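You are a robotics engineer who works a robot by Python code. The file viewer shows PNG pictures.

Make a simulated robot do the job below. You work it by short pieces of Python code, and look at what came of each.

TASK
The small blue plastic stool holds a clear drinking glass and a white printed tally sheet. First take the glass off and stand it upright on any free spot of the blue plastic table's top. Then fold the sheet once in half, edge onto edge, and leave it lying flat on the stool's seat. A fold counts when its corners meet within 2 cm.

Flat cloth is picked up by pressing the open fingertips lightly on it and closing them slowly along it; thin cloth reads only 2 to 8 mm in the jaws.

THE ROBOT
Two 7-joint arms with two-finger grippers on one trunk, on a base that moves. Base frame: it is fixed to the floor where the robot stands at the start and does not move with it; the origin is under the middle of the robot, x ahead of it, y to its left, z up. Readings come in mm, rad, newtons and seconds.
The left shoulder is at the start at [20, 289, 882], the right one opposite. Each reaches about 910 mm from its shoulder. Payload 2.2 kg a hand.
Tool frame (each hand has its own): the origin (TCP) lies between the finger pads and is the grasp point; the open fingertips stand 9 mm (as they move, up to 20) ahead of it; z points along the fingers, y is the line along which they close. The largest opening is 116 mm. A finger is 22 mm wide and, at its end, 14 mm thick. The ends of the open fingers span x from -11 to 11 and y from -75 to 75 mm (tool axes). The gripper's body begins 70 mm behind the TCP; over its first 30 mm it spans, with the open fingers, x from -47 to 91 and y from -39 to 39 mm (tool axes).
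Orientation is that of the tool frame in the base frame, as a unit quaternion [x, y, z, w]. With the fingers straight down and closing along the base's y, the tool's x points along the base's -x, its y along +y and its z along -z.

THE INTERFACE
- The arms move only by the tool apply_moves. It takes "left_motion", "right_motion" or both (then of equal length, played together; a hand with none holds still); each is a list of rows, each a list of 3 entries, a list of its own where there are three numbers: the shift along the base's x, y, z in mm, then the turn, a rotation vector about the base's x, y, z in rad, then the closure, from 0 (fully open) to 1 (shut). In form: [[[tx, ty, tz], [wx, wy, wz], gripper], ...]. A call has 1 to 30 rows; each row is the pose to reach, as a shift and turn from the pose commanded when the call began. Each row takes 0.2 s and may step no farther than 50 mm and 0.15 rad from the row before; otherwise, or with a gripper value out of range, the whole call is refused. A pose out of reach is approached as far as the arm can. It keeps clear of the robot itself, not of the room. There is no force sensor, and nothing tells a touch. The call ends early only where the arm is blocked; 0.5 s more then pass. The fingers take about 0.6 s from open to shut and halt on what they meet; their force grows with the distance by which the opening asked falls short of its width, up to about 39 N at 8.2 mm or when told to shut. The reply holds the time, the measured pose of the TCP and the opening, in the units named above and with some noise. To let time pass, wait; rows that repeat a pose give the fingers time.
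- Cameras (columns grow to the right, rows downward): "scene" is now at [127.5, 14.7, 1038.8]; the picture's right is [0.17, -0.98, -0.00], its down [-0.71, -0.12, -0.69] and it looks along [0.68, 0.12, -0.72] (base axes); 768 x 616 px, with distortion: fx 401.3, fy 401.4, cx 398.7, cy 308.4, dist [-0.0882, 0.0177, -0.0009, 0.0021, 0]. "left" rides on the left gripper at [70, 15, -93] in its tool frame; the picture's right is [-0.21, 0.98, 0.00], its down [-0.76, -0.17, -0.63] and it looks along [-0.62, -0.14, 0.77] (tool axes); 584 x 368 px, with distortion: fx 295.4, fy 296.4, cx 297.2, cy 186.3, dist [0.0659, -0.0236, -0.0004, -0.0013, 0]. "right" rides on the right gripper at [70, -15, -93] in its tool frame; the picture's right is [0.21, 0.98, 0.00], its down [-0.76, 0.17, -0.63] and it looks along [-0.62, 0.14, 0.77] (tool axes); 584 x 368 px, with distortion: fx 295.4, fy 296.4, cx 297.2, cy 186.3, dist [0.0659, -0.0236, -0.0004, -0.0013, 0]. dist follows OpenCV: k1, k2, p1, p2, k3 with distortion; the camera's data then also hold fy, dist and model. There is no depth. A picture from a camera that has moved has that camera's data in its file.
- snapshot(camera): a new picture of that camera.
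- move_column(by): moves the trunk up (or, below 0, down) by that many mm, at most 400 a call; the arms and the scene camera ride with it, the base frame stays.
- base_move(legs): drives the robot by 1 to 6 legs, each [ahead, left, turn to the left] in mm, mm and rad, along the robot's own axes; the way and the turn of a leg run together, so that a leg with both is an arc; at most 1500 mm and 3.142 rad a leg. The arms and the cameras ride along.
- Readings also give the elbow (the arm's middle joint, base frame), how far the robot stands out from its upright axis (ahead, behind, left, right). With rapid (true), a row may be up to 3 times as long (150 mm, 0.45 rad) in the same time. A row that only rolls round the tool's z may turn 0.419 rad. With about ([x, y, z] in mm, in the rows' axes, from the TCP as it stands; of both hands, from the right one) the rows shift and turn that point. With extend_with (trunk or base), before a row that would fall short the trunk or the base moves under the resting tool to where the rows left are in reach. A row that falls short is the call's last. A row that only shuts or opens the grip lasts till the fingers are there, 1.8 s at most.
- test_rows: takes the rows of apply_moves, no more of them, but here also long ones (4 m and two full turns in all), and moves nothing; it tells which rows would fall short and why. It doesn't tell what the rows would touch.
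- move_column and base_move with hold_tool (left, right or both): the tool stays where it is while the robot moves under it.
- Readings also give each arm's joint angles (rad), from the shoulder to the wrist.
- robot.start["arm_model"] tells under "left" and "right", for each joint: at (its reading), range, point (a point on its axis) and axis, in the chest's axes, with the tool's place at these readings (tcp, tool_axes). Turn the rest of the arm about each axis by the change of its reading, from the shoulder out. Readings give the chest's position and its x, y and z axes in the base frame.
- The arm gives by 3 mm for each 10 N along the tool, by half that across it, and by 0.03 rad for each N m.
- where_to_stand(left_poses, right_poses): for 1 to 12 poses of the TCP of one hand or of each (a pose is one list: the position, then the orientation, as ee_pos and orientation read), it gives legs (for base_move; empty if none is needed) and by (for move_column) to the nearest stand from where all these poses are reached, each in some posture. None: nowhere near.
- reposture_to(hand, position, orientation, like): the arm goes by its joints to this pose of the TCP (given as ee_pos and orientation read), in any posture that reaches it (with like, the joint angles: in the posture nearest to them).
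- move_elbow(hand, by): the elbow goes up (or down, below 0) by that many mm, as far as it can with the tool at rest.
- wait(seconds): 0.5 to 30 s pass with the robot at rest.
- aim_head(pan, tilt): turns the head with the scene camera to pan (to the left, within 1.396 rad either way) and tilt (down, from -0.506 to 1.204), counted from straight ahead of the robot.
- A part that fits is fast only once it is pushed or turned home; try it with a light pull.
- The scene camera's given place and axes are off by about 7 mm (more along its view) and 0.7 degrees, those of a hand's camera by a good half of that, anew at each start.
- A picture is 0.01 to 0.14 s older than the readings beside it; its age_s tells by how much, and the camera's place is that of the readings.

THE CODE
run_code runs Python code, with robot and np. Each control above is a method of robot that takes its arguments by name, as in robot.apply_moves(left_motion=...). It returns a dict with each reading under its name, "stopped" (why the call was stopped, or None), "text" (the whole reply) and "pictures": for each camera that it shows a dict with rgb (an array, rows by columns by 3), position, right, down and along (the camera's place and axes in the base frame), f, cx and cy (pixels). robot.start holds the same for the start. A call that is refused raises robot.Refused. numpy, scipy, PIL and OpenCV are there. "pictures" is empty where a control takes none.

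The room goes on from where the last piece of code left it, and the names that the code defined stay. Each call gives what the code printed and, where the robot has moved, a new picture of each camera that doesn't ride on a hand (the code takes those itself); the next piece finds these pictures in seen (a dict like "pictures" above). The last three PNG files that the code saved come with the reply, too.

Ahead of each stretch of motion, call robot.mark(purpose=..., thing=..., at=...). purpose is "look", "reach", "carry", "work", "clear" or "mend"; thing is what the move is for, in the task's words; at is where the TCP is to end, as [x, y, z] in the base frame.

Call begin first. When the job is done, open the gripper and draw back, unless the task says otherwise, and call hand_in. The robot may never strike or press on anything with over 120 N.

Request:
begin()

```text
The code runs in /workdir/runs/start0.
time: 0.0
left_ee_pos: [493.1, 157.8, 765.4]
left_orientation: [-0.001, 1.0, 0.0, 0.0]
left_opening: 114.7
left_joint angles: [2.574, -0.065, 0.304, 1.761, -0.15, -0.822, 0.393]
left_elbow: [240.9, 256.4, 1171.2]
right_ee_pos: [465.2, -215.0, 659.3]
right_orientation: [0.0, 1.0, 0.0, -0.001]
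right_opening: 114.5
right_joint angles: [2.443, -0.093, 0.136, 1.936, -0.037, -0.501, 0.195]
right_elbow: [277.0, -250.4, 1139.6]
trunk travel left (down, up): [-25.0, 465.0]
robot x, y, heading: [3.0, -1.4, -0.0]
stands out: [550.0, 275.0, 349.0, 351.0]
chest position: [2.8, 0.2, 891.4]
chest axes: [[1.0, 0.0, -0.0041], [0.0, 1.0, 0.0002], [0.0041, -0.0002, 1.0]]
head pan, tilt: [0.175, 0.801]
at 0 s; pictures: scene
```

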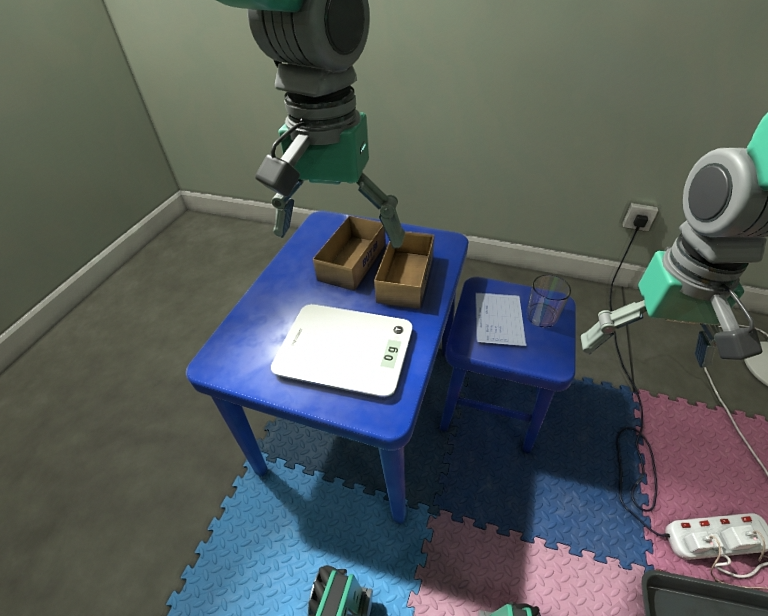

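```python
import numpy as np, cv2
from PIL import Image
print(robot.start.keys())
for k,v in robot.start.items():
    if k not in('pictures','text'): print(k,v)
P0={}
for c in ['scene','left','right']:
    r=robot.snapshot(camera=c)
    p=r['pictures'][c]; P0[c]=p
    print(c,{k:v for k,v in p.items() if k!='rgb'})
    Image.fromarray(p['rgb']).save(f'{c}0.png')
im=Image.fromarray(P0['scene']['rgb']).crop((420,240,620,420)).resize((1200,1080),Image.BICUBIC); im.save('scene0.png')
```

```text
dict_keys(['stopped', 'text', 'time', 'left_ee_pos', 'left_orientation', 'left_opening', 'left_joint angles', 'left_elbow', 'right_ee_pos', 'right_orientation', 'right_opening', 'right_joint angles', 'right_elbow', 'trunk travel left (down, up)', 'robot x, y, heading', 'stands out', 'chest position', 'chest axes', 'head pan, tilt', 'pictures', 'arm_model'])
stopped None
time 0.0
left_ee_pos [493.1, 157.8, 765.4]
left_orientation [-0.001, 1.0, 0.0, 0.0]
left_opening 114.7
left_joint angles [2.574, -0.065, 0.304, 1.761, -0.15, -0.822, 0.393]
left_elbow [240.9, 256.4, 1171.2]
right_ee_pos [465.2, -215.0, 659.3]
right_orientation [0.0, 1.0, 0.0, -0.001]
right_opening 114.5
right_joint angles [2.443, -0.093, 0.136, 1.936, -0.037, -0.501, 0.195]
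right_elbow [277.0, -250.4, 1139.6]
trunk travel left (down, up) [-25.0, 465.0]
robot x, y, heading [3.0, -1.4, -0.0]
stands out [550.0, 275.0, 349.0, 351.0]
chest position [2.8, 0.2, 891.4]
chest axes [[1.0, 0.0, -0.0041], [0.0, 1.0, 0.0002], [0.0041, -0.0002, 1.0]]
head pan, tilt [0.175, 0.801]
arm_model {'left': {'at': [2.57401, -0.06388, 0.30334, 1.76051, -0.15062, -0.82257, 0.39287], 'range': [[-1.15192, 2.96706], [-0.40143, 2.56563], [-2.56563, 2.56563], [0.03491, 2.51327], [-2.86234, 2.86234], [-2.00713, 2.00713], [-3.00197, 3.00197]], 'point': [[16.4, 215.8, -9.1], [16.4, 288.7, -9.1], [74.6, 281.8, 83.0], [235.3, 256.2, 281.5], [329.7, 222.3, 231.7], [485.5, 158.2, 77.4], [485.9, 158.2, 22.4]], 'axis': [[0.0, -1.0, 0.0002], [-0.8454, 0.0001, 0.5341], [-0.533, 0.0636, -0.8437], [0.285, 0.9524, -0.1082], [-0.6819, 0.2808, 0.6754], [-0.3828, -0.9238, -0.0024], [-0.0071, 0.0003, 1.0]], 'slides': [False, False, False, False, False, False, False], 'tcp': [487.0, 158.1, -130.2], 'tool_axes': [[-1.0, 0.0, -0.0071], [0.0, 1.0, -0.0003], [0.0071, -0.0003, -1.0]]}, 'right': {'at': [2.44364, -0.0925, 0.13631, 1.93574, -0.03648, -0.50039, 0.19565], 'range': [[-1.15192, 2.96706], [-0.40143, 2.56563], [-2.56563, 2.56563], [0.03491, 2.51327], [-2.86234, 2.86234], [-2.00713, 2.00713], [-3.00197, 3.00197]], 'point': [[16.4, -215.5, -9.1], [16.4, -288.4, -9.1], [85.9, -278.3, 74.5], [271.7, -250.5, 249.5], [350.0, -236.3, 170.7], [459.0, -215.0, -29.0], [459.4, -215.0, -84.0]], 'axis': [[0.0, -1.0, 0.0002], [0.7688, -0.0001, -0.6394], [0.6367, 0.0925, 0.7655], [-0.163, 0.9865, 0.0163], [0.4769, 0.0932, -0.874], [0.1944, -0.9809, 0.0014], [0.0072, 0.0, -1.0]], 'slides': [False, False, False, False, False, False, False], 'tcp': [460.5, -215.0, -236.6], 'tool_axes': [[-1.0, 0.0001, -0.0072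], [0.0001, 1.0, 0.0], [0.0072, 0.0, -1.0]]}}
scene {'position': array([ 127.5,   14.7, 1038.8]), 'right': array([ 1.728e-01, -9.850e-01, -9.000e-04]), 'down': array([-0.7105, -0.1241, -0.6926]), 'along': array([ 0.6821,  0.1203, -0.7213]), 'f': 401.3, 'cx': 398.7, 'cy': 308.4, 'fy': 401.4, 'dist': array([-0.0882,  0.0177, -0.0009,  0.0021,  0.    ]), 'model': 'radial', 'age_s': 0.046}
left {'position': array([423. , 172.3, 860.1]), 'right': array([ 0.2158,  0.9764, -0.0016]), 'down': array([ 0.7574, -0.1663,  0.6314]), 'along': array([ 0.6162, -0.1376, -0.7754]), 'f': 295.4, 'cx': 297.2, 'cy': 186.3, 'fy': 296.4, 'dist': array([ 0.0659, -0.0236, -0.0004, -0.0013,  0.    ]), 'model': 'radial', 'age_s': 0.013}
right {'position': array([ 396.5, -231.9,  753.1]), 'right': array([-2.150e-01,  9.766e-01,  1.000e-04]), 'down': array([0.7575, 0.1668, 0.6312]), 'along': array([ 0.6164,  0.1358, -0.7757]), 'f': 295.4, 'cx': 297.2, 'cy': 186.3, 'fy': 296.4, 'dist': array([ 0.0659, -0.0236, -0.0004, -0.0013,  0.    ]), 'model': 'radial', 'age_s': 0.031}
at 0 s; pictures: left0.png, right0.png, scene0.png
```

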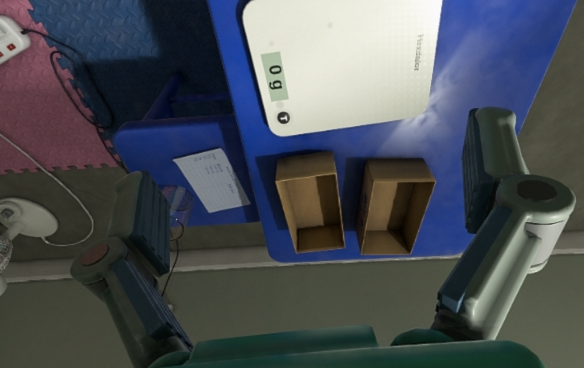

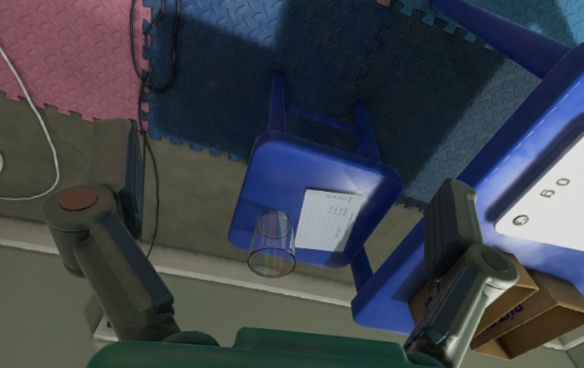

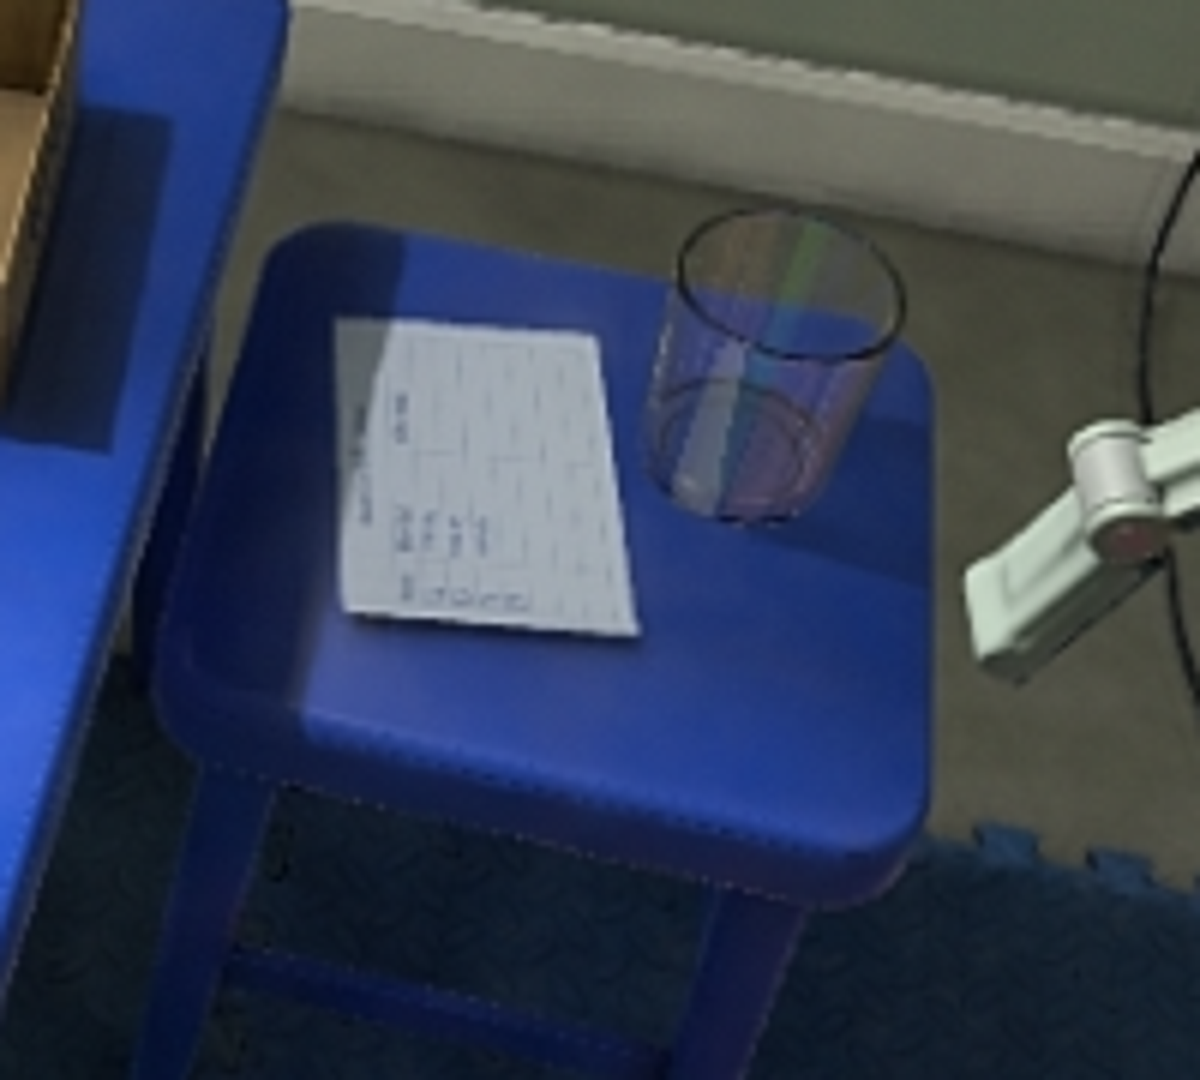

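```python
from scipy.spatial.transform import Rotation as Rot
from scipy.optimize import least_squares
from PIL import ImageDraw
def Kmat(p): return np.array([[p['f'],0,p['cx']],[0,p['fy'],p['cy']],[0,0,1.]])
def ray(p,uv):
    x=cv2.undistortPointsIter(np.array([[uv]],float),Kmat(p),np.array(p['dist'],float),None,None,(3,100,1e-9))[0,0]
    d=x[0]*np.array(p['right'])+x[1]*np.array(p['down'])+np.array(p['along'])
    return np.array(p['position'],float),d/np.linalg.norm(d)
def proj(p,X):
    X=np.atleast_2d(np.array(X,float))-p['position']
    c=np.stack([X@p['right'],X@p['down'],X@p['along']],1)
    return cv2.projectPoints(c,np.zeros(3),np.zeros(3),Kmat(p),np.array(p['dist'],float))[0][:,0]
def onz(p,uv,z):
    o,d=ray(p,uv); return o+d*(z-o[2])/d[2]
def tri(obs):
    A=np.zeros((3,3));b=np.zeros(3)
    for p,uv in obs:
        o,d=ray(p,uv);M=np.eye(3)-np.outer(d,d);A+=M;b+=M@o
    X=np.linalg.solve(A,b)
    return X,[np.round(proj(p,X)[0]-uv,1) for p,uv in obs]
def crop(p,box,s,name,gamma=1.0,pts=None,grid=True):
    a=p['rgb'] if isinstance(p,dict) else p
    a=(255*(a/255.)**gamma).astype(np.uint8)
    im=Image.fromarray(a).crop(box).resize(((box[2]-box[0])*s,(box[3]-box[1])*s),Image.BICUBIC)
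    d=ImageDraw.Draw(im)
    if grid:
        st=10 if s>=5 else 20
        for x in range((box[0]//st+1)*st,box[2],st):
            X=(x-box[0]+.5)*s; d.line([X,0,X,8],fill='yellow'); d.text((X-8,9),str(x),fill='yellow')
        for y in range((box[1]//st+1)*st,box[3],st):
            Y=(y-box[1]+.5)*s; d.line([0,Y,8,Y],fill='yellow'); d.text((10,Y-5),str(y),fill='yellow')
    if pts is not None:
        for u,v in pts:
            X=(u-box[0]+.5)*s;Y=(v-box[1]+.5)*s
            d.ellipse([X-2,Y-2,X+2,Y+2],fill='red')
    im.save(name)
np.set_printoptions(precision=1,suppress=True)
crop(P0['right'],(220,120,410,290),6,'a.png',0.7)
crop(P0['left'],(110,100,290,270),6,'b.png',0.7)
crop(P0['scene'],(460,260,590,370),9,'c.png',0.8)
```

```text
at 0 s; pictures: a.png, b.png, c.png
```

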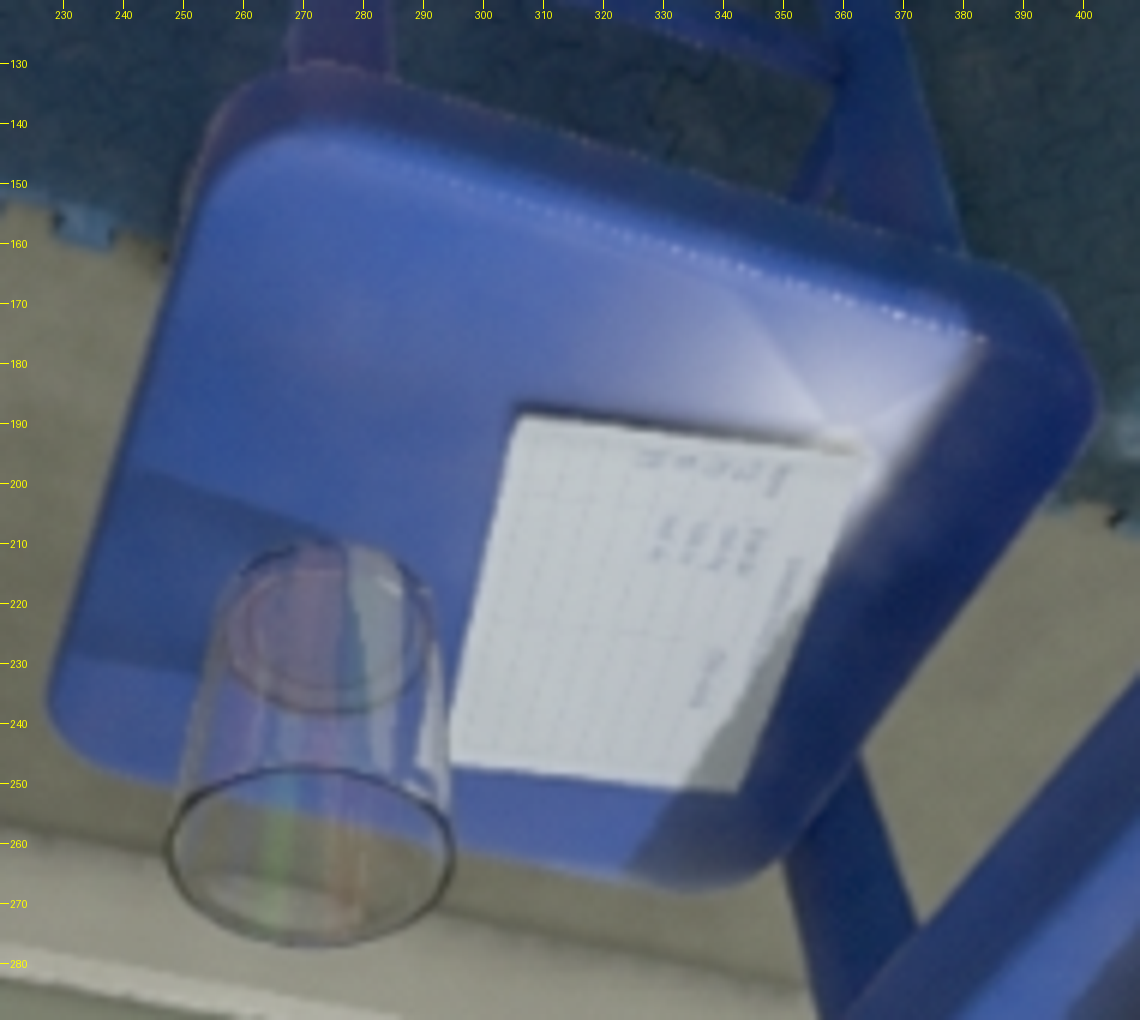

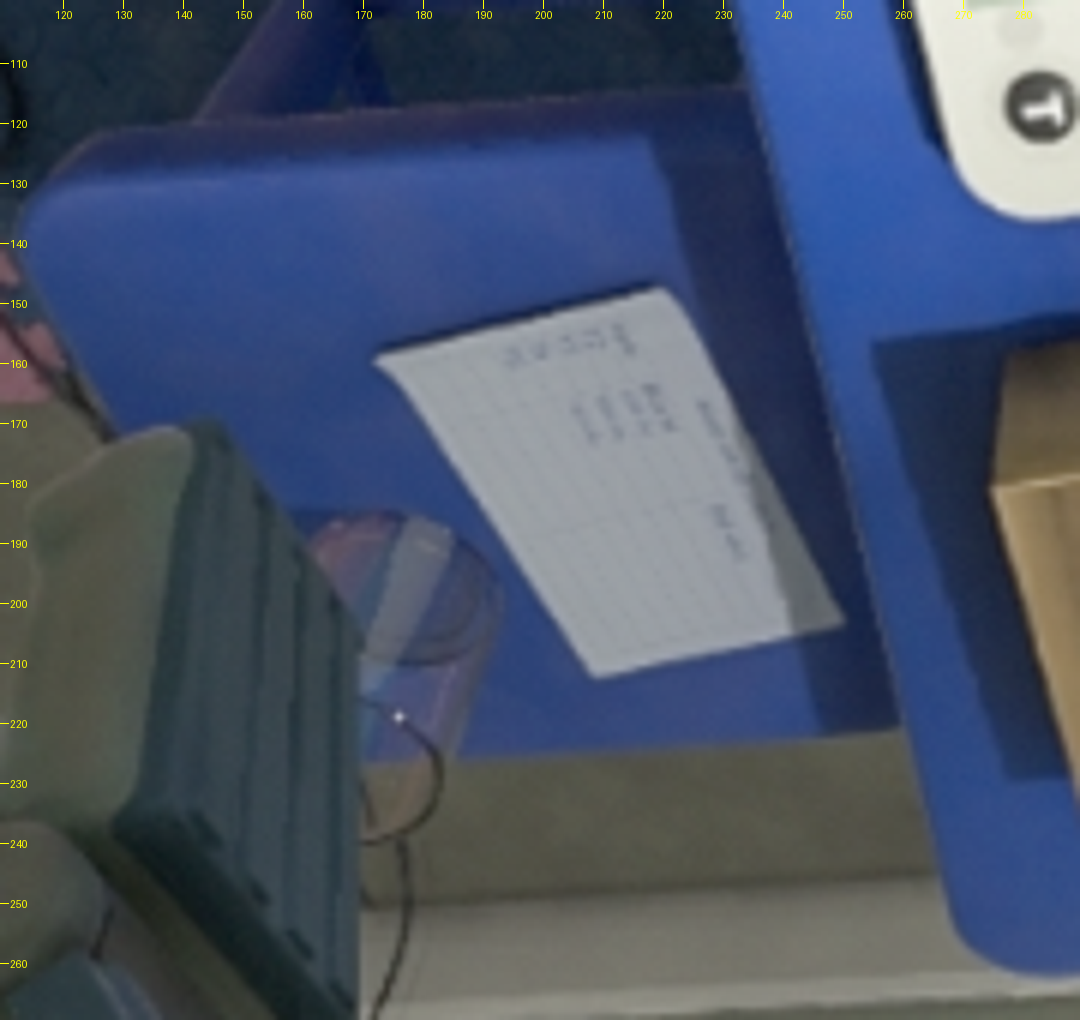

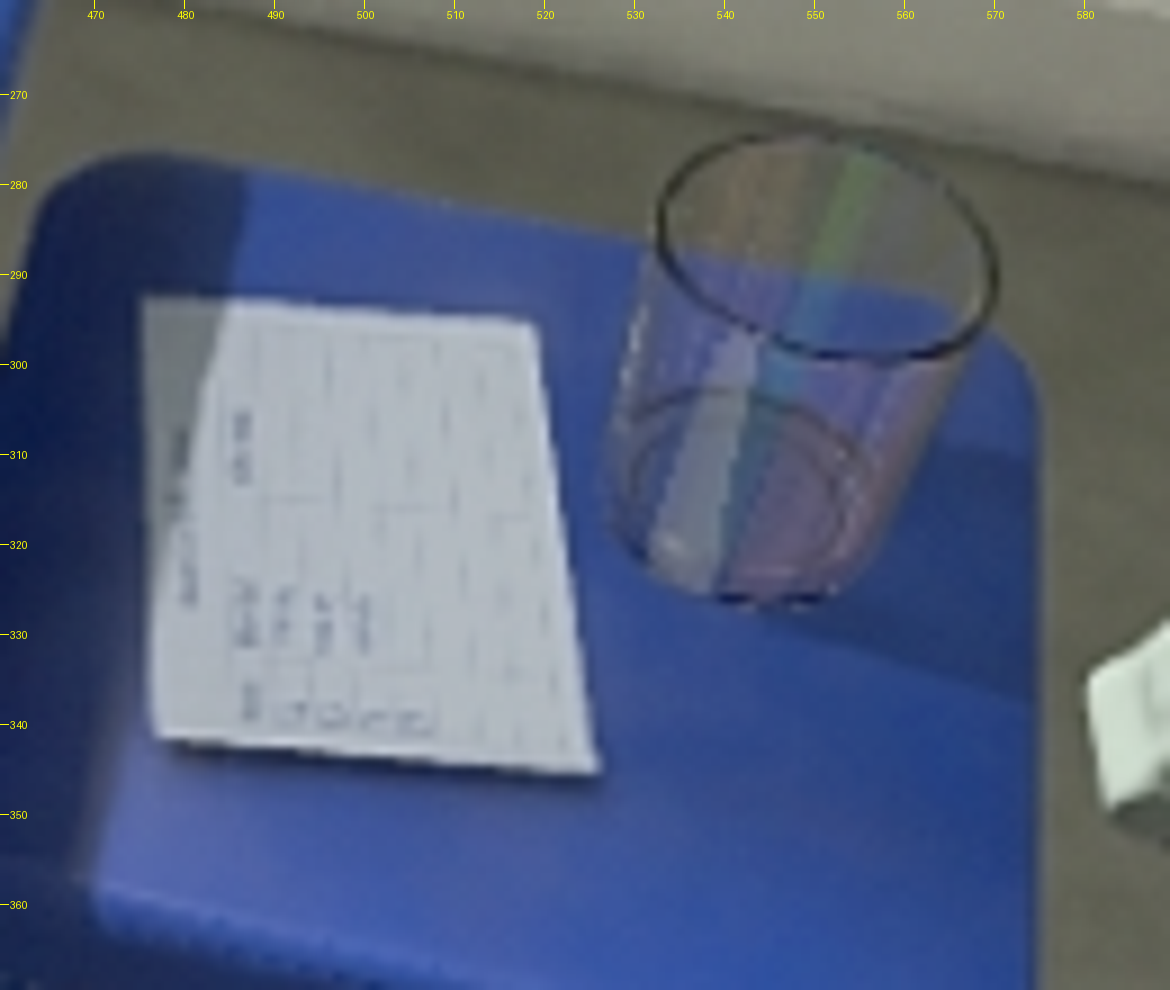

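```python
S,L,R=P0['scene'],P0['left'],P0['right']
obs={
'NL':[(S,(476.7,341.5)),(L,(220.5,147.3)),(R,(364,195.5))],
'NR':[(S,(526.3,345.4)),(L,(171.7,159.3)),(R,(305.7,188.7))],
'FL':[(S,(475.2,292.4)),(L,(250.3,203.5)),(R,(342.3,251.3))],
'FR':[(S,(519,295.3)),(L,(208.7,212.5)),(R,(293.5,246.5))],
'rim':[(S,(551.5,287)),(R,(271.3,262))],
'bot':[(S,(542,315)),(R,(273.5,224))],
}
C={}
for k,o in obs.items():
    C[k],e=tri(o);print(k,C[k],e, 'LR',tri(o[-2:]))
for a,b in[('NL','NR'),('FL','FR'),('NL','FL'),('NR','FR')]: print(a,b,np.linalg.norm(C[a]-C[b]))
crop(S,(180,190,480,460),4,'a.png',0.9)
crop(L,(200,0,584,280),3,'b.png',0.8)
crop(R,(340,0,584,368),3,'c.png',0.8)
```

```text
NL [696.4 -48.7 362.7] [array([-3.6,  0. ]), array([-2.7,  3.2]), array([-0.7, -2.6])] LR (array([697.6, -44.3, 360.2]), [array([-0.1,  2.6]), array([ 1.2, -2.7])])
NR [ 700.3 -152.8  366.4] [array([-4.4, -0. ]), array([-2.9,  3.1]), array([-1.4, -2.9])] LR (array([ 701.3, -148. ,  364.3]), [array([-0.1,  2.5]), array([ 1.1, -2.7])])
FL [850.7 -38.7 362.2] [array([-3.3,  0.2]), array([-2.4,  2.3]), array([-0.9, -1.8])] LR (array([852.3, -34.4, 359.7]), [array([-0.2,  1.8]), array([ 0.7, -1.9])])
FR [ 854.9 -141.6  364.9] [array([-4.2,  0.4]), array([-2.7,  2.5]), array([-1.5, -1.7])] LR (array([ 856. , -136.7,  362.6]), [array([-0.3,  1.8]), array([ 0.8, -2. ])])
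rim [ 768.6 -190.6  478.7] [array([-0.3,  0.9]), array([-0.4,  1.2])] LR (array([ 768.6, -190.6,  478.7]), [array([-0.3,  0.9]), array([-0.4,  1.2])])
bot [ 766.9 -191.8  399.4] [array([ 0.1, -0.2]), array([ 0.1, -0.3])] LR (array([ 766.9, -191.8,  399.4]), [array([ 0.1, -0.2]), array([ 0.1, -0.3])])
NL NR 104.24042973665377
FL FR 103.04487073247716
NL FL 154.59871036228915
NR FR 154.98584697864095
at 0 s; pictures: a.png, b.png, c.png
```

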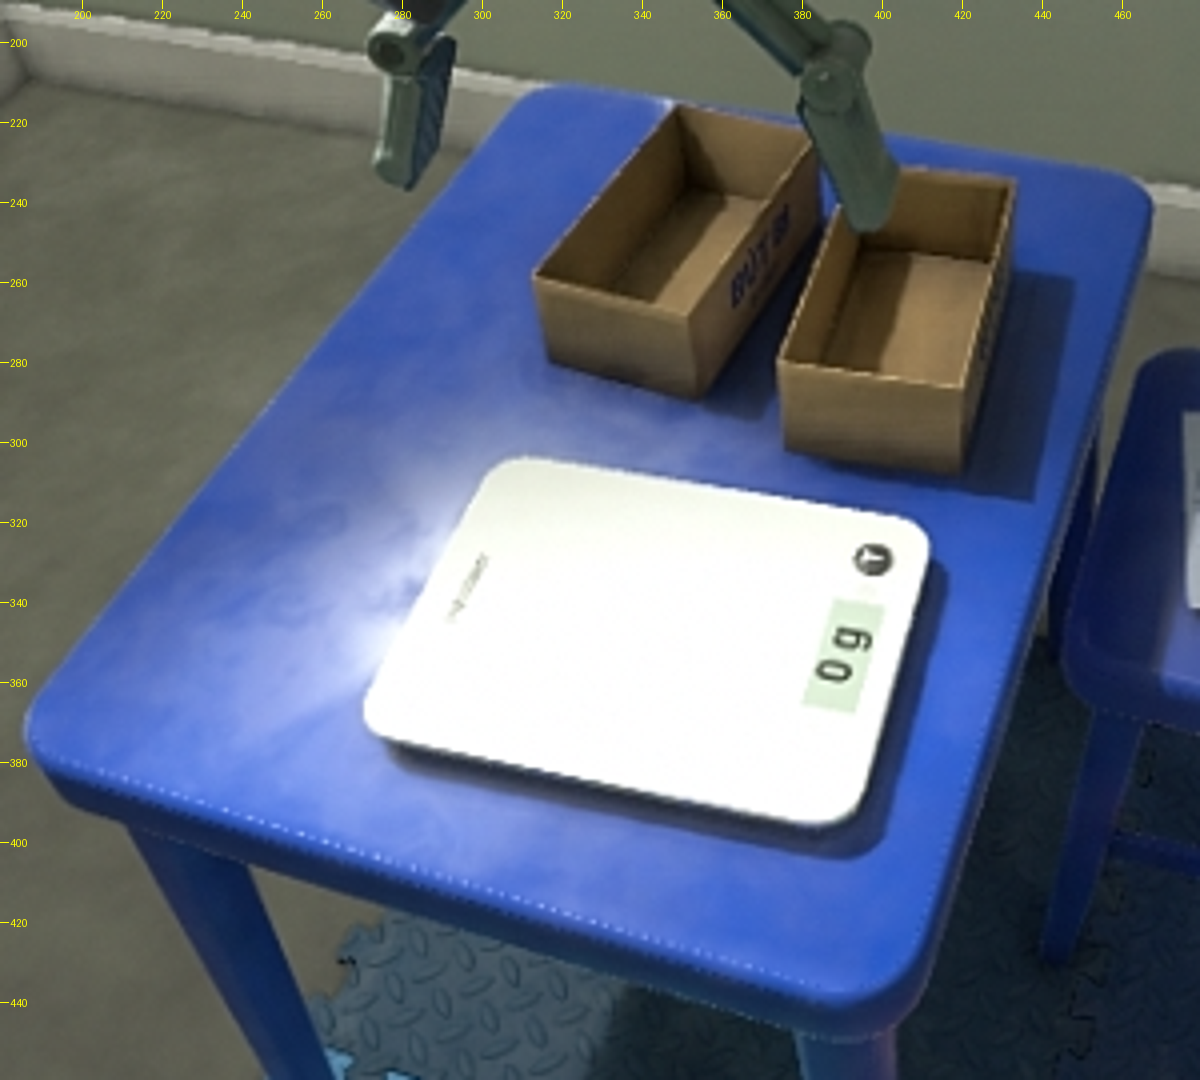

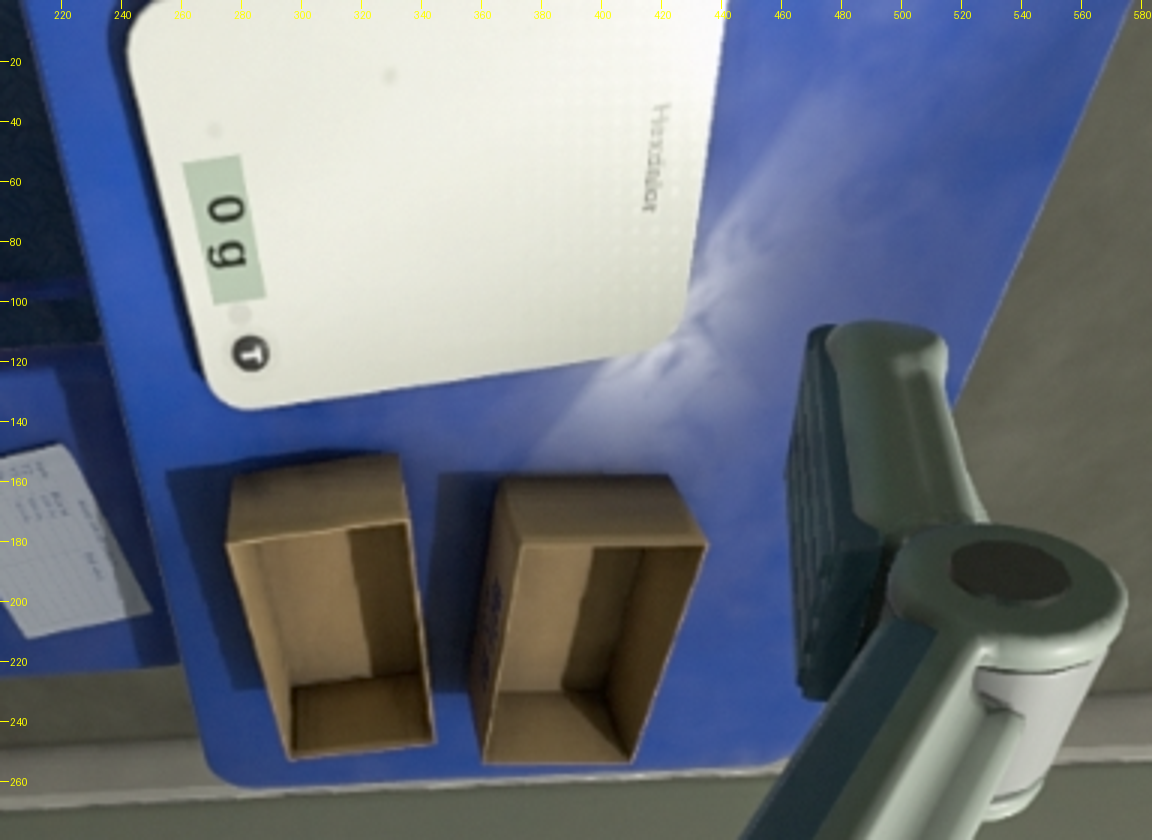

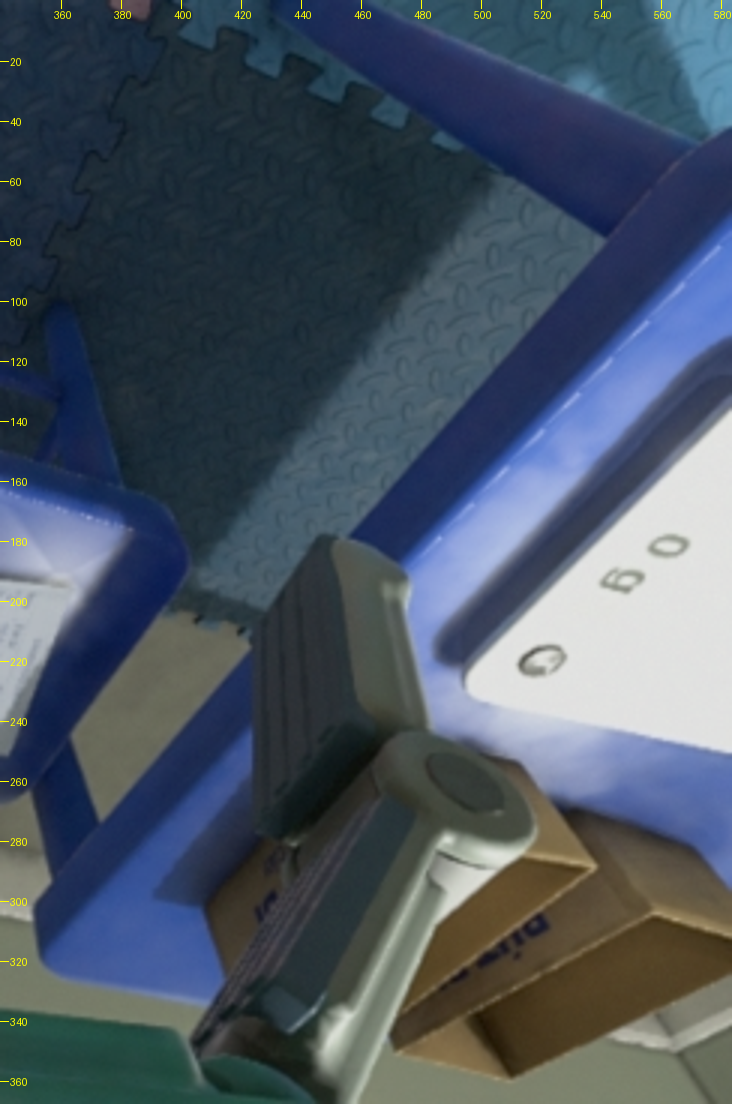

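```python
for k,p in P0.items(): p['cam']=k
obs.update({
'tare':[(S,(397.7,329.3)),(L,(282.8,117.3)),(R,(520,219.7))],
'zero':[(S,(388,357)),(L,(274.7,69.3)),(R,(562,181.3))],
'b1nl':[(S,(374.3,279.3)),(L,(335.7,173.3)),(R,(537.5,288.5))],
'b1nr':[(S,(420,286.3)),(L,(275,181))],
'b1fr':[(S,(433.3,234.3)),(L,(296,252.3))],
'b1nl0':[(S,(375.5,301.5)),(L,(332.5,151))],
'b1nr0':[(S,(419.7,307.5)),(L,(277,158.5))],
'b2nl':[(S,(312.7,257.5)),(L,(435,181.3))],
'b2nr':[(S,(351.3,268.5)),(L,(373,181.3)),(R,(558,304))],
'b2fl':[(S,(349,215.3)),(L,(410,253.3))],
'b2nl0':[(S,(316.7,279.3)),(L,(422,158))],
'b2nr0':[(S,(353.5,289)),(L,(367,158.5))],
})
del obs['bot']
cams=['scene','left','right']
def corr(p,e):
    M=np.stack([p['right'],p['down'],p['along']],1)
    U,_,Vt=np.linalg.svd(M);M=U@Vt
    M2=M@Rot.from_rotvec(e[3:]).as_matrix()
    q=dict(p);q['position']=p['position']+M@e[:3];q['right'],q['down'],q['along']=M2.T
    return q
def BA(obs,extra=None,sig=0.6):
    keys=list(obs);X0=np.array([tri(obs[k])[0] for k in keys])
    sg={'scene':np.array([4,4,7,.007,.007,.007]),'left':np.array([2.5,2.5,4,.005,.005,.005]),'right':np.array([2.5,2.5,4,.005,.005,.005])}
    def f(x):
        E={c:x[6*i:6*i+6]*sg[c] for i,c in enumerate(cams)};X=dict(zip(keys,x[18:].reshape(-1,3)))
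        r=[x[:18]];cache={}
        for k in keys:
            for p,uv in obs[k]:
                if id(p) not in cache: cache[id(p)]=corr(p,E[p['cam']])
                r.append((proj(cache[id(p)],X[k])[0]-uv)/sig)
        if extra: r.append(np.array(extra(X)))
        return np.concatenate(r)
    s=least_squares(f,np.r_[np.zeros(18),X0.ravel()],loss='soft_l1',f_scale=2)
    E={c:s.x[6*i:6*i+6]*sg[c] for i,c in enumerate(cams)};X=dict(zip(keys,s.x[18:].reshape(-1,3)))
    cov=np.linalg.inv(s.jac.T@s.jac);sd=dict(zip(keys,np.sqrt(np.diag(cov))[18:].reshape(-1,3)))
    for c in cams: print(c,E[c][:3],np.degrees(E[c][3:]).round(2).tolist())
    for k in keys: print(k,X[k],'sd',sd[k],[ (proj(corr(p,E[p['cam']]),X[k])[0]-uv).round(1).tolist() for p,uv in obs[k]])
    return E,X
def ex(X): return [(X['FL'][2]-X['FR'][2])/.7,(X['NL'][2]-X['NR'][2])/1.,(X['b1nl0'][2]-X['b2nl0'][2])/1.,(X['b1nr0'][2]-X['b2nr0'][2])/1,(X['b1nr'][2]-X['b1fr'][2])/1,(X['b2nl'][2]-X['b2fl'][2])/1,(X['b2nl'][2]-X['b1nr'][2])/1]
E,X=BA(obs,ex)
```

```text
scene [-2.   0.6  7.8] [0.11, -0.56, 0.19]
left [0.2 1.4 1. ] [-0.31, 0.06, -0.32]
right [-0.4 -1.3 -3.6] [0.26, -0.01, 0.21]
NL [699.7 -44.6 359.9] sd [4.8 2.6 6.3] [[0.2, 0.0], [-0.2, 0.5], [0.4, -0.2]]
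NR [ 705.8 -149.7  360.3] sd [5.  2.9 6.3] [[-0.2, 0.1], [0.2, 0.2], [-0.2, -0.3]]
FL [856.7 -34.4 357.4] sd [6.9 2.9 6.9] [[0.2, -0.2], [-0.1, -0.0], [0.2, -0.0]]
FR [ 863.4 -138.5  357.5] sd [7.  3.2 6.9] [[-0.3, -0.0], [0.0, -0.1], [-0.3, -0.1]]
rim [ 801.2 -187.9  449.3] sd [7.4 3.1 6.5] [[-0.1, 0.2], [-0.0, 0.1]]
tare [606.7 110.5 476. ] sd [3.6 2.7 4.6] [[0.1, -0.0], [0.0, -0.1], [-0.0, 0.0]]
zero [541.8 116.1 475. ] sd [3.1 2.6 4.5] [[-0.1, 0.1], [-0.0, 0.1], [0.0, 0.0]]
b1nl [688.4 170.9 516.8] sd [4.3 3.1 4.6] [[-0.1, 0.3], [-0.0, -0.1], [-0.1, 0.4]]
b1nr [683.4  81.3 517.7] sd [4.7 2.6 5.2] [[0.1, -0.0], [0.0, -0.0]]
b1fr [852.3  76.2 517.7] sd [6.9 3.  5.2] [[0.0, 0.0], [0.0, 0.0]]
b1nl0 [688.5 171.4 457.5] sd [5.4 3.2 6.6] [[0.1, -0.2], [0.0, -0.1]]
b1nr0 [682.6  80.9 460.6] sd [4.9 2.8 5.9] [[-0.3, 0.2], [-0.2, 0.2]]
b2nl [732.8 310.3 517.7] sd [5.6 4.6 5.3] [[0.1, 0.1], [0.1, 0.0]]
b2nr [713.3 222.7 518. ] sd [4.8 3.6 4.8] [[0.2, -0.5], [0.1, -0.3], [0.0, -0.1]]
b2fl [896.3 278.4 517.6] sd [7.9 4.6 5.4] [[-0.2, -0.2], [-0.2, -0.0]]
b2nl0 [732.7 310.9 457.6] sd [6.2 4.8 6.6] [[0.3, 0.1], [0.2, -0.0]]
b2nr0 [712.9 223.9 460.6] sd [5.4 3.7 6. ] [[-0.1, 0.1], [-0.0, 0.1]]
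at 0 s; pictures: none, as the robot has not moved
```

```python
def cp(p): return corr(p,E[p['cam']])
def ortho(p,z,xr,yr,s,name,gamma=0.8,step=50,marks=None):
    xs=np.arange(xr[1],xr[0],-1/s);ys=np.arange(yr[1],yr[0],-1/s)
    G=np.stack(list(np.meshgrid(xs,ys,indexing='ij'))+[np.full((len(xs),len(ys)),float(z))],-1).reshape(-1,3)
    Xc=G-p['position'];c=np.stack([Xc@p['right'],Xc@p['down'],Xc@p['along']],1)
    x=c[:,0]/c[:,2];y=c[:,1]/c[:,2];r2=x*x+y*y;k1,k2,p1,p2,k3=p['dist']
    f=1+k1*r2+k2*r2*r2
    u=(x*f+2*p1*x*y+p2*(r2+2*x*x))*p['f']+p['cx'];v=(y*f+p1*(r2+2*y*y)+2*p2*x*y)*p['fy']+p['cy']
    bad=(c[:,2]<=0)|(r2>2.2);u[bad]=-10
    a=cv2.remap(p['rgb'],u.reshape(len(xs),-1).astype(np.float32),v.reshape(len(xs),-1).astype(np.float32),cv2.INTER_CUBIC)
    im=Image.fromarray((255*(a/255.)**gamma).astype(np.uint8));d=ImageDraw.Draw(im)
    for x in np.arange(np.ceil(xr[0]/step)*step,xr[1],step):
        d.text((2,(xr[1]-x)*s-5),str(int(x)),fill='yellow')
        for y in np.arange(np.ceil(yr[0]/step)*step,yr[1],step):
            U,V=(yr[1]-y)*s,(xr[1]-x)*s;d.line([U-3,V,U+3,V],fill='yellow');d.line([U,V-3,U,V+3],fill='yellow')
    for y in np.arange(np.ceil(yr[0]/step)*step,yr[1],step): d.text(((yr[1]-y)*s-10,2),str(int(y)),fill='yellow')
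    if marks is not None:
        for m in marks:
            U,V=(yr[1]-m[1])*s,(xr[1]-m[0])*s;d.ellipse([U-3,V-3,U+3,V+3],outline='red')
    im.save(name);return a
ortho(cp(S),459,(350,980),(-50,520),1.7,'a.png')
ortho(cp(S),357,(580,950),(-320,60),2.6,'b.png')
ortho(cp(R),357,(580,950),(-320,60),2.6,'c.png')
for uv in[(532.7,284),(570.3,290),(549,274.5),(555,299.5)]: print(onz(cp(S),uv,449.3))
for uv in[(247.7,261),(295,262),(272,247.3),(271,276.7)]: print(onz(cp(R),uv,449.3))
```

```text
[ 804.5 -148.4  449.3]
[ 799.1 -227.5  449.3]
[ 842.5 -186.1  449.3]
[ 763.9 -192.1  449.3]
[ 806.2 -226.5  449.3]
[ 792.8 -149.3  449.3]
[ 763.8 -192.8  449.3]
[ 841.6 -181.8  449.3]
at 0 s; pictures: a.png, b.png, c.png
```

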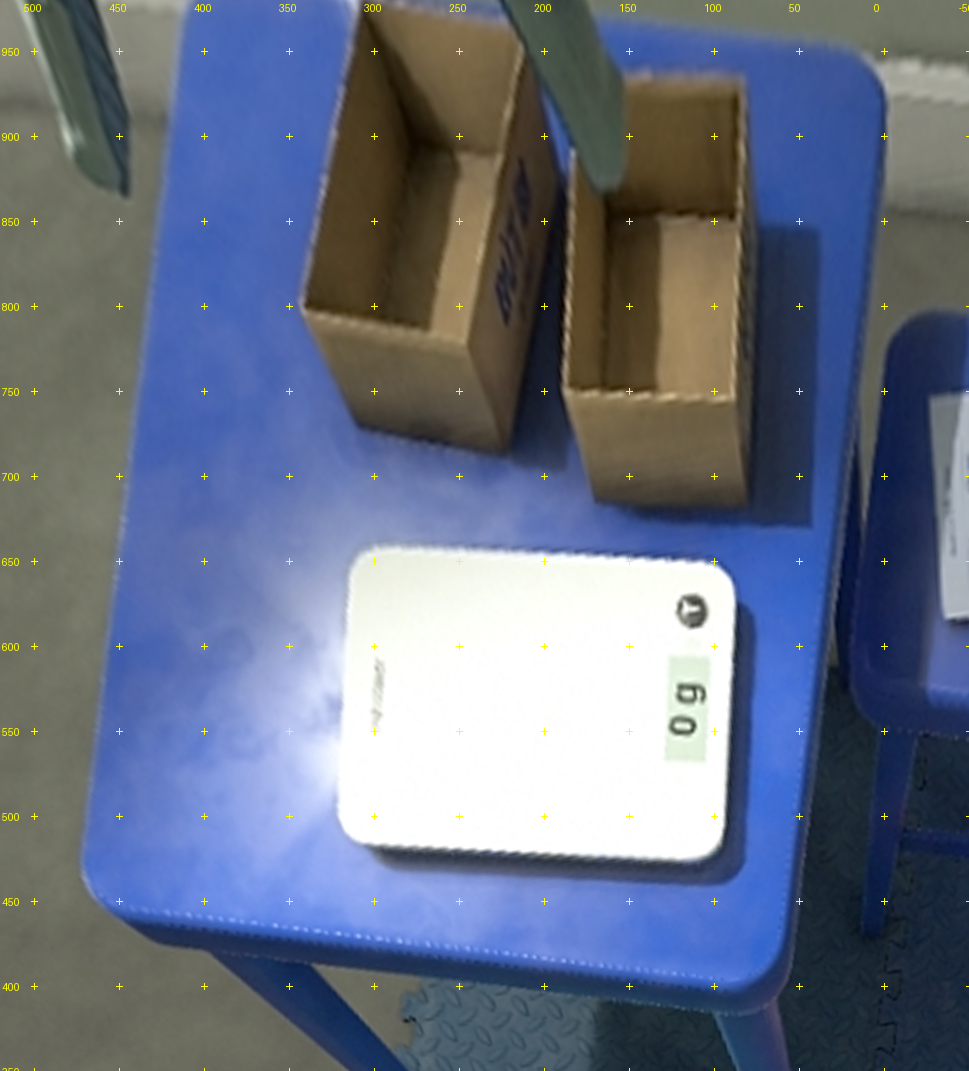

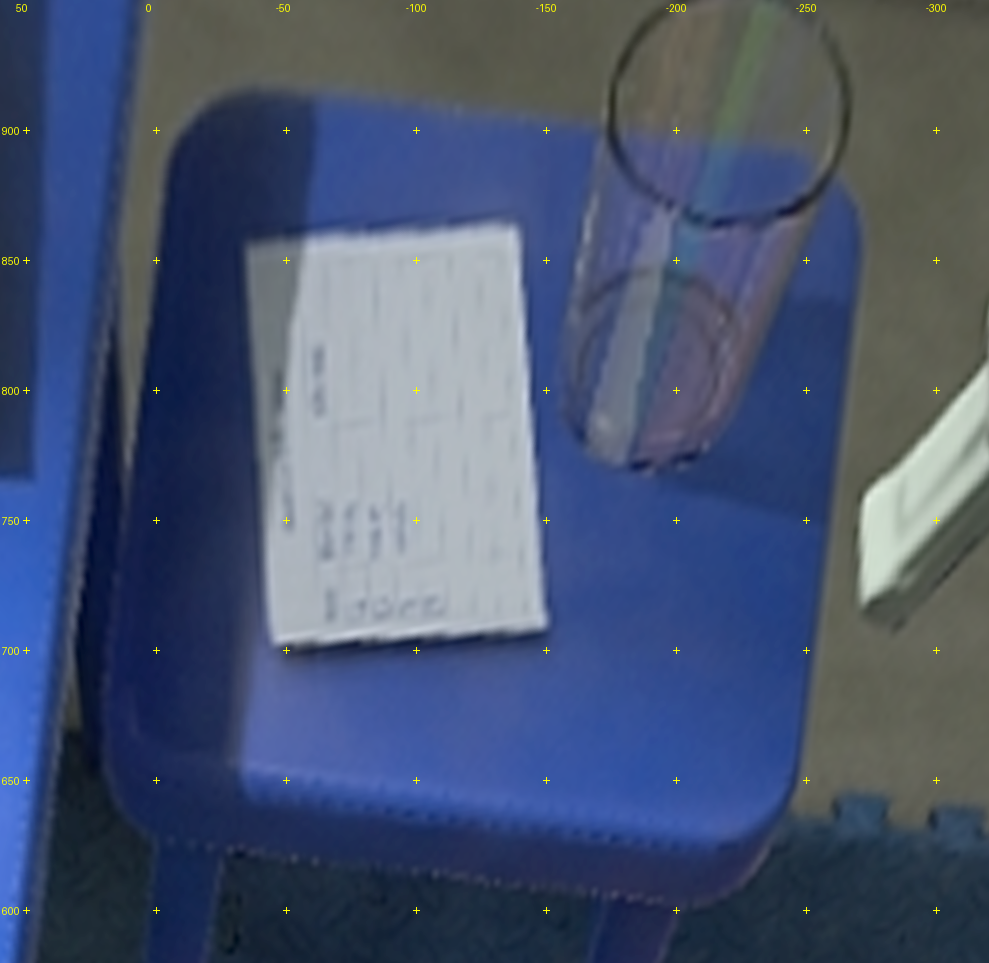

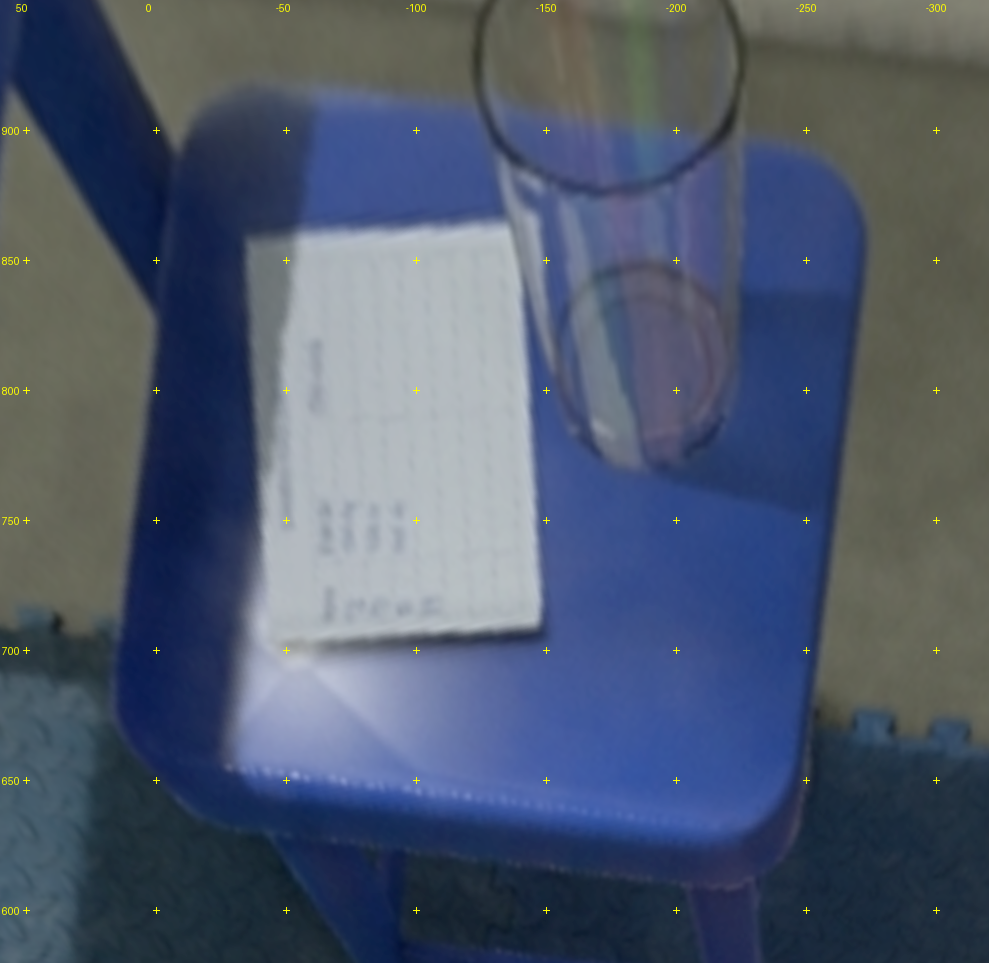

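```python
ortho(cp(S),8,(-50,1250),(-900,600),0.75,'a.png',0.7,step=100)
ortho(cp(R),8,(-50,1250),(-900,600),0.75,'b.png',0.7,step=100)
crop(S,(280,480,768,616),2,'c.png',0.7)
for uv in[(335,567),(515,604)]:
    print([onz(cp(S),uv,z) for z in (80,150,200)])
qd=[0,1,0,0]
print(robot.where_to_stand(right_poses=[[802,-188,420]+qd,[802,-188,580]+qd,[540,385,525]+qd])['text'])
print(robot.where_to_stand(left_poses=[[802,-188,420]+qd,[802,-188,580]+qd,[540,385,525]+qd])['text'])
print(robot.where_to_stand(left_poses=[[800,-90,365]+qd],right_poses=[[700,-100,365]+qd,[860,-100,365]+qd])['text'])
```

```text
[array([273.3, 189. ,  80. ]), array([262.9, 176.4, 150. ]), array([255.5, 167.4, 200. ])]
[array([ 270.2, -181. ,   80. ]), array([ 260. , -166.4,  150. ]), array([ 252.8, -156. ,  200. ])]
legs: [[75.0, 75.0, 0.0], [0.0, 0.0, 1.047]]
by: 0.0
legs: [[300.0, -150.0, 0.0], [0.0, 0.0, -0.262]]
by: 0.0
legs: [[375.0, -300.0, 0.0], [0.0, 0.0, 0.524]]
by: 0.0
at 0 s; pictures: scene, a.png, b.png, c.png
```

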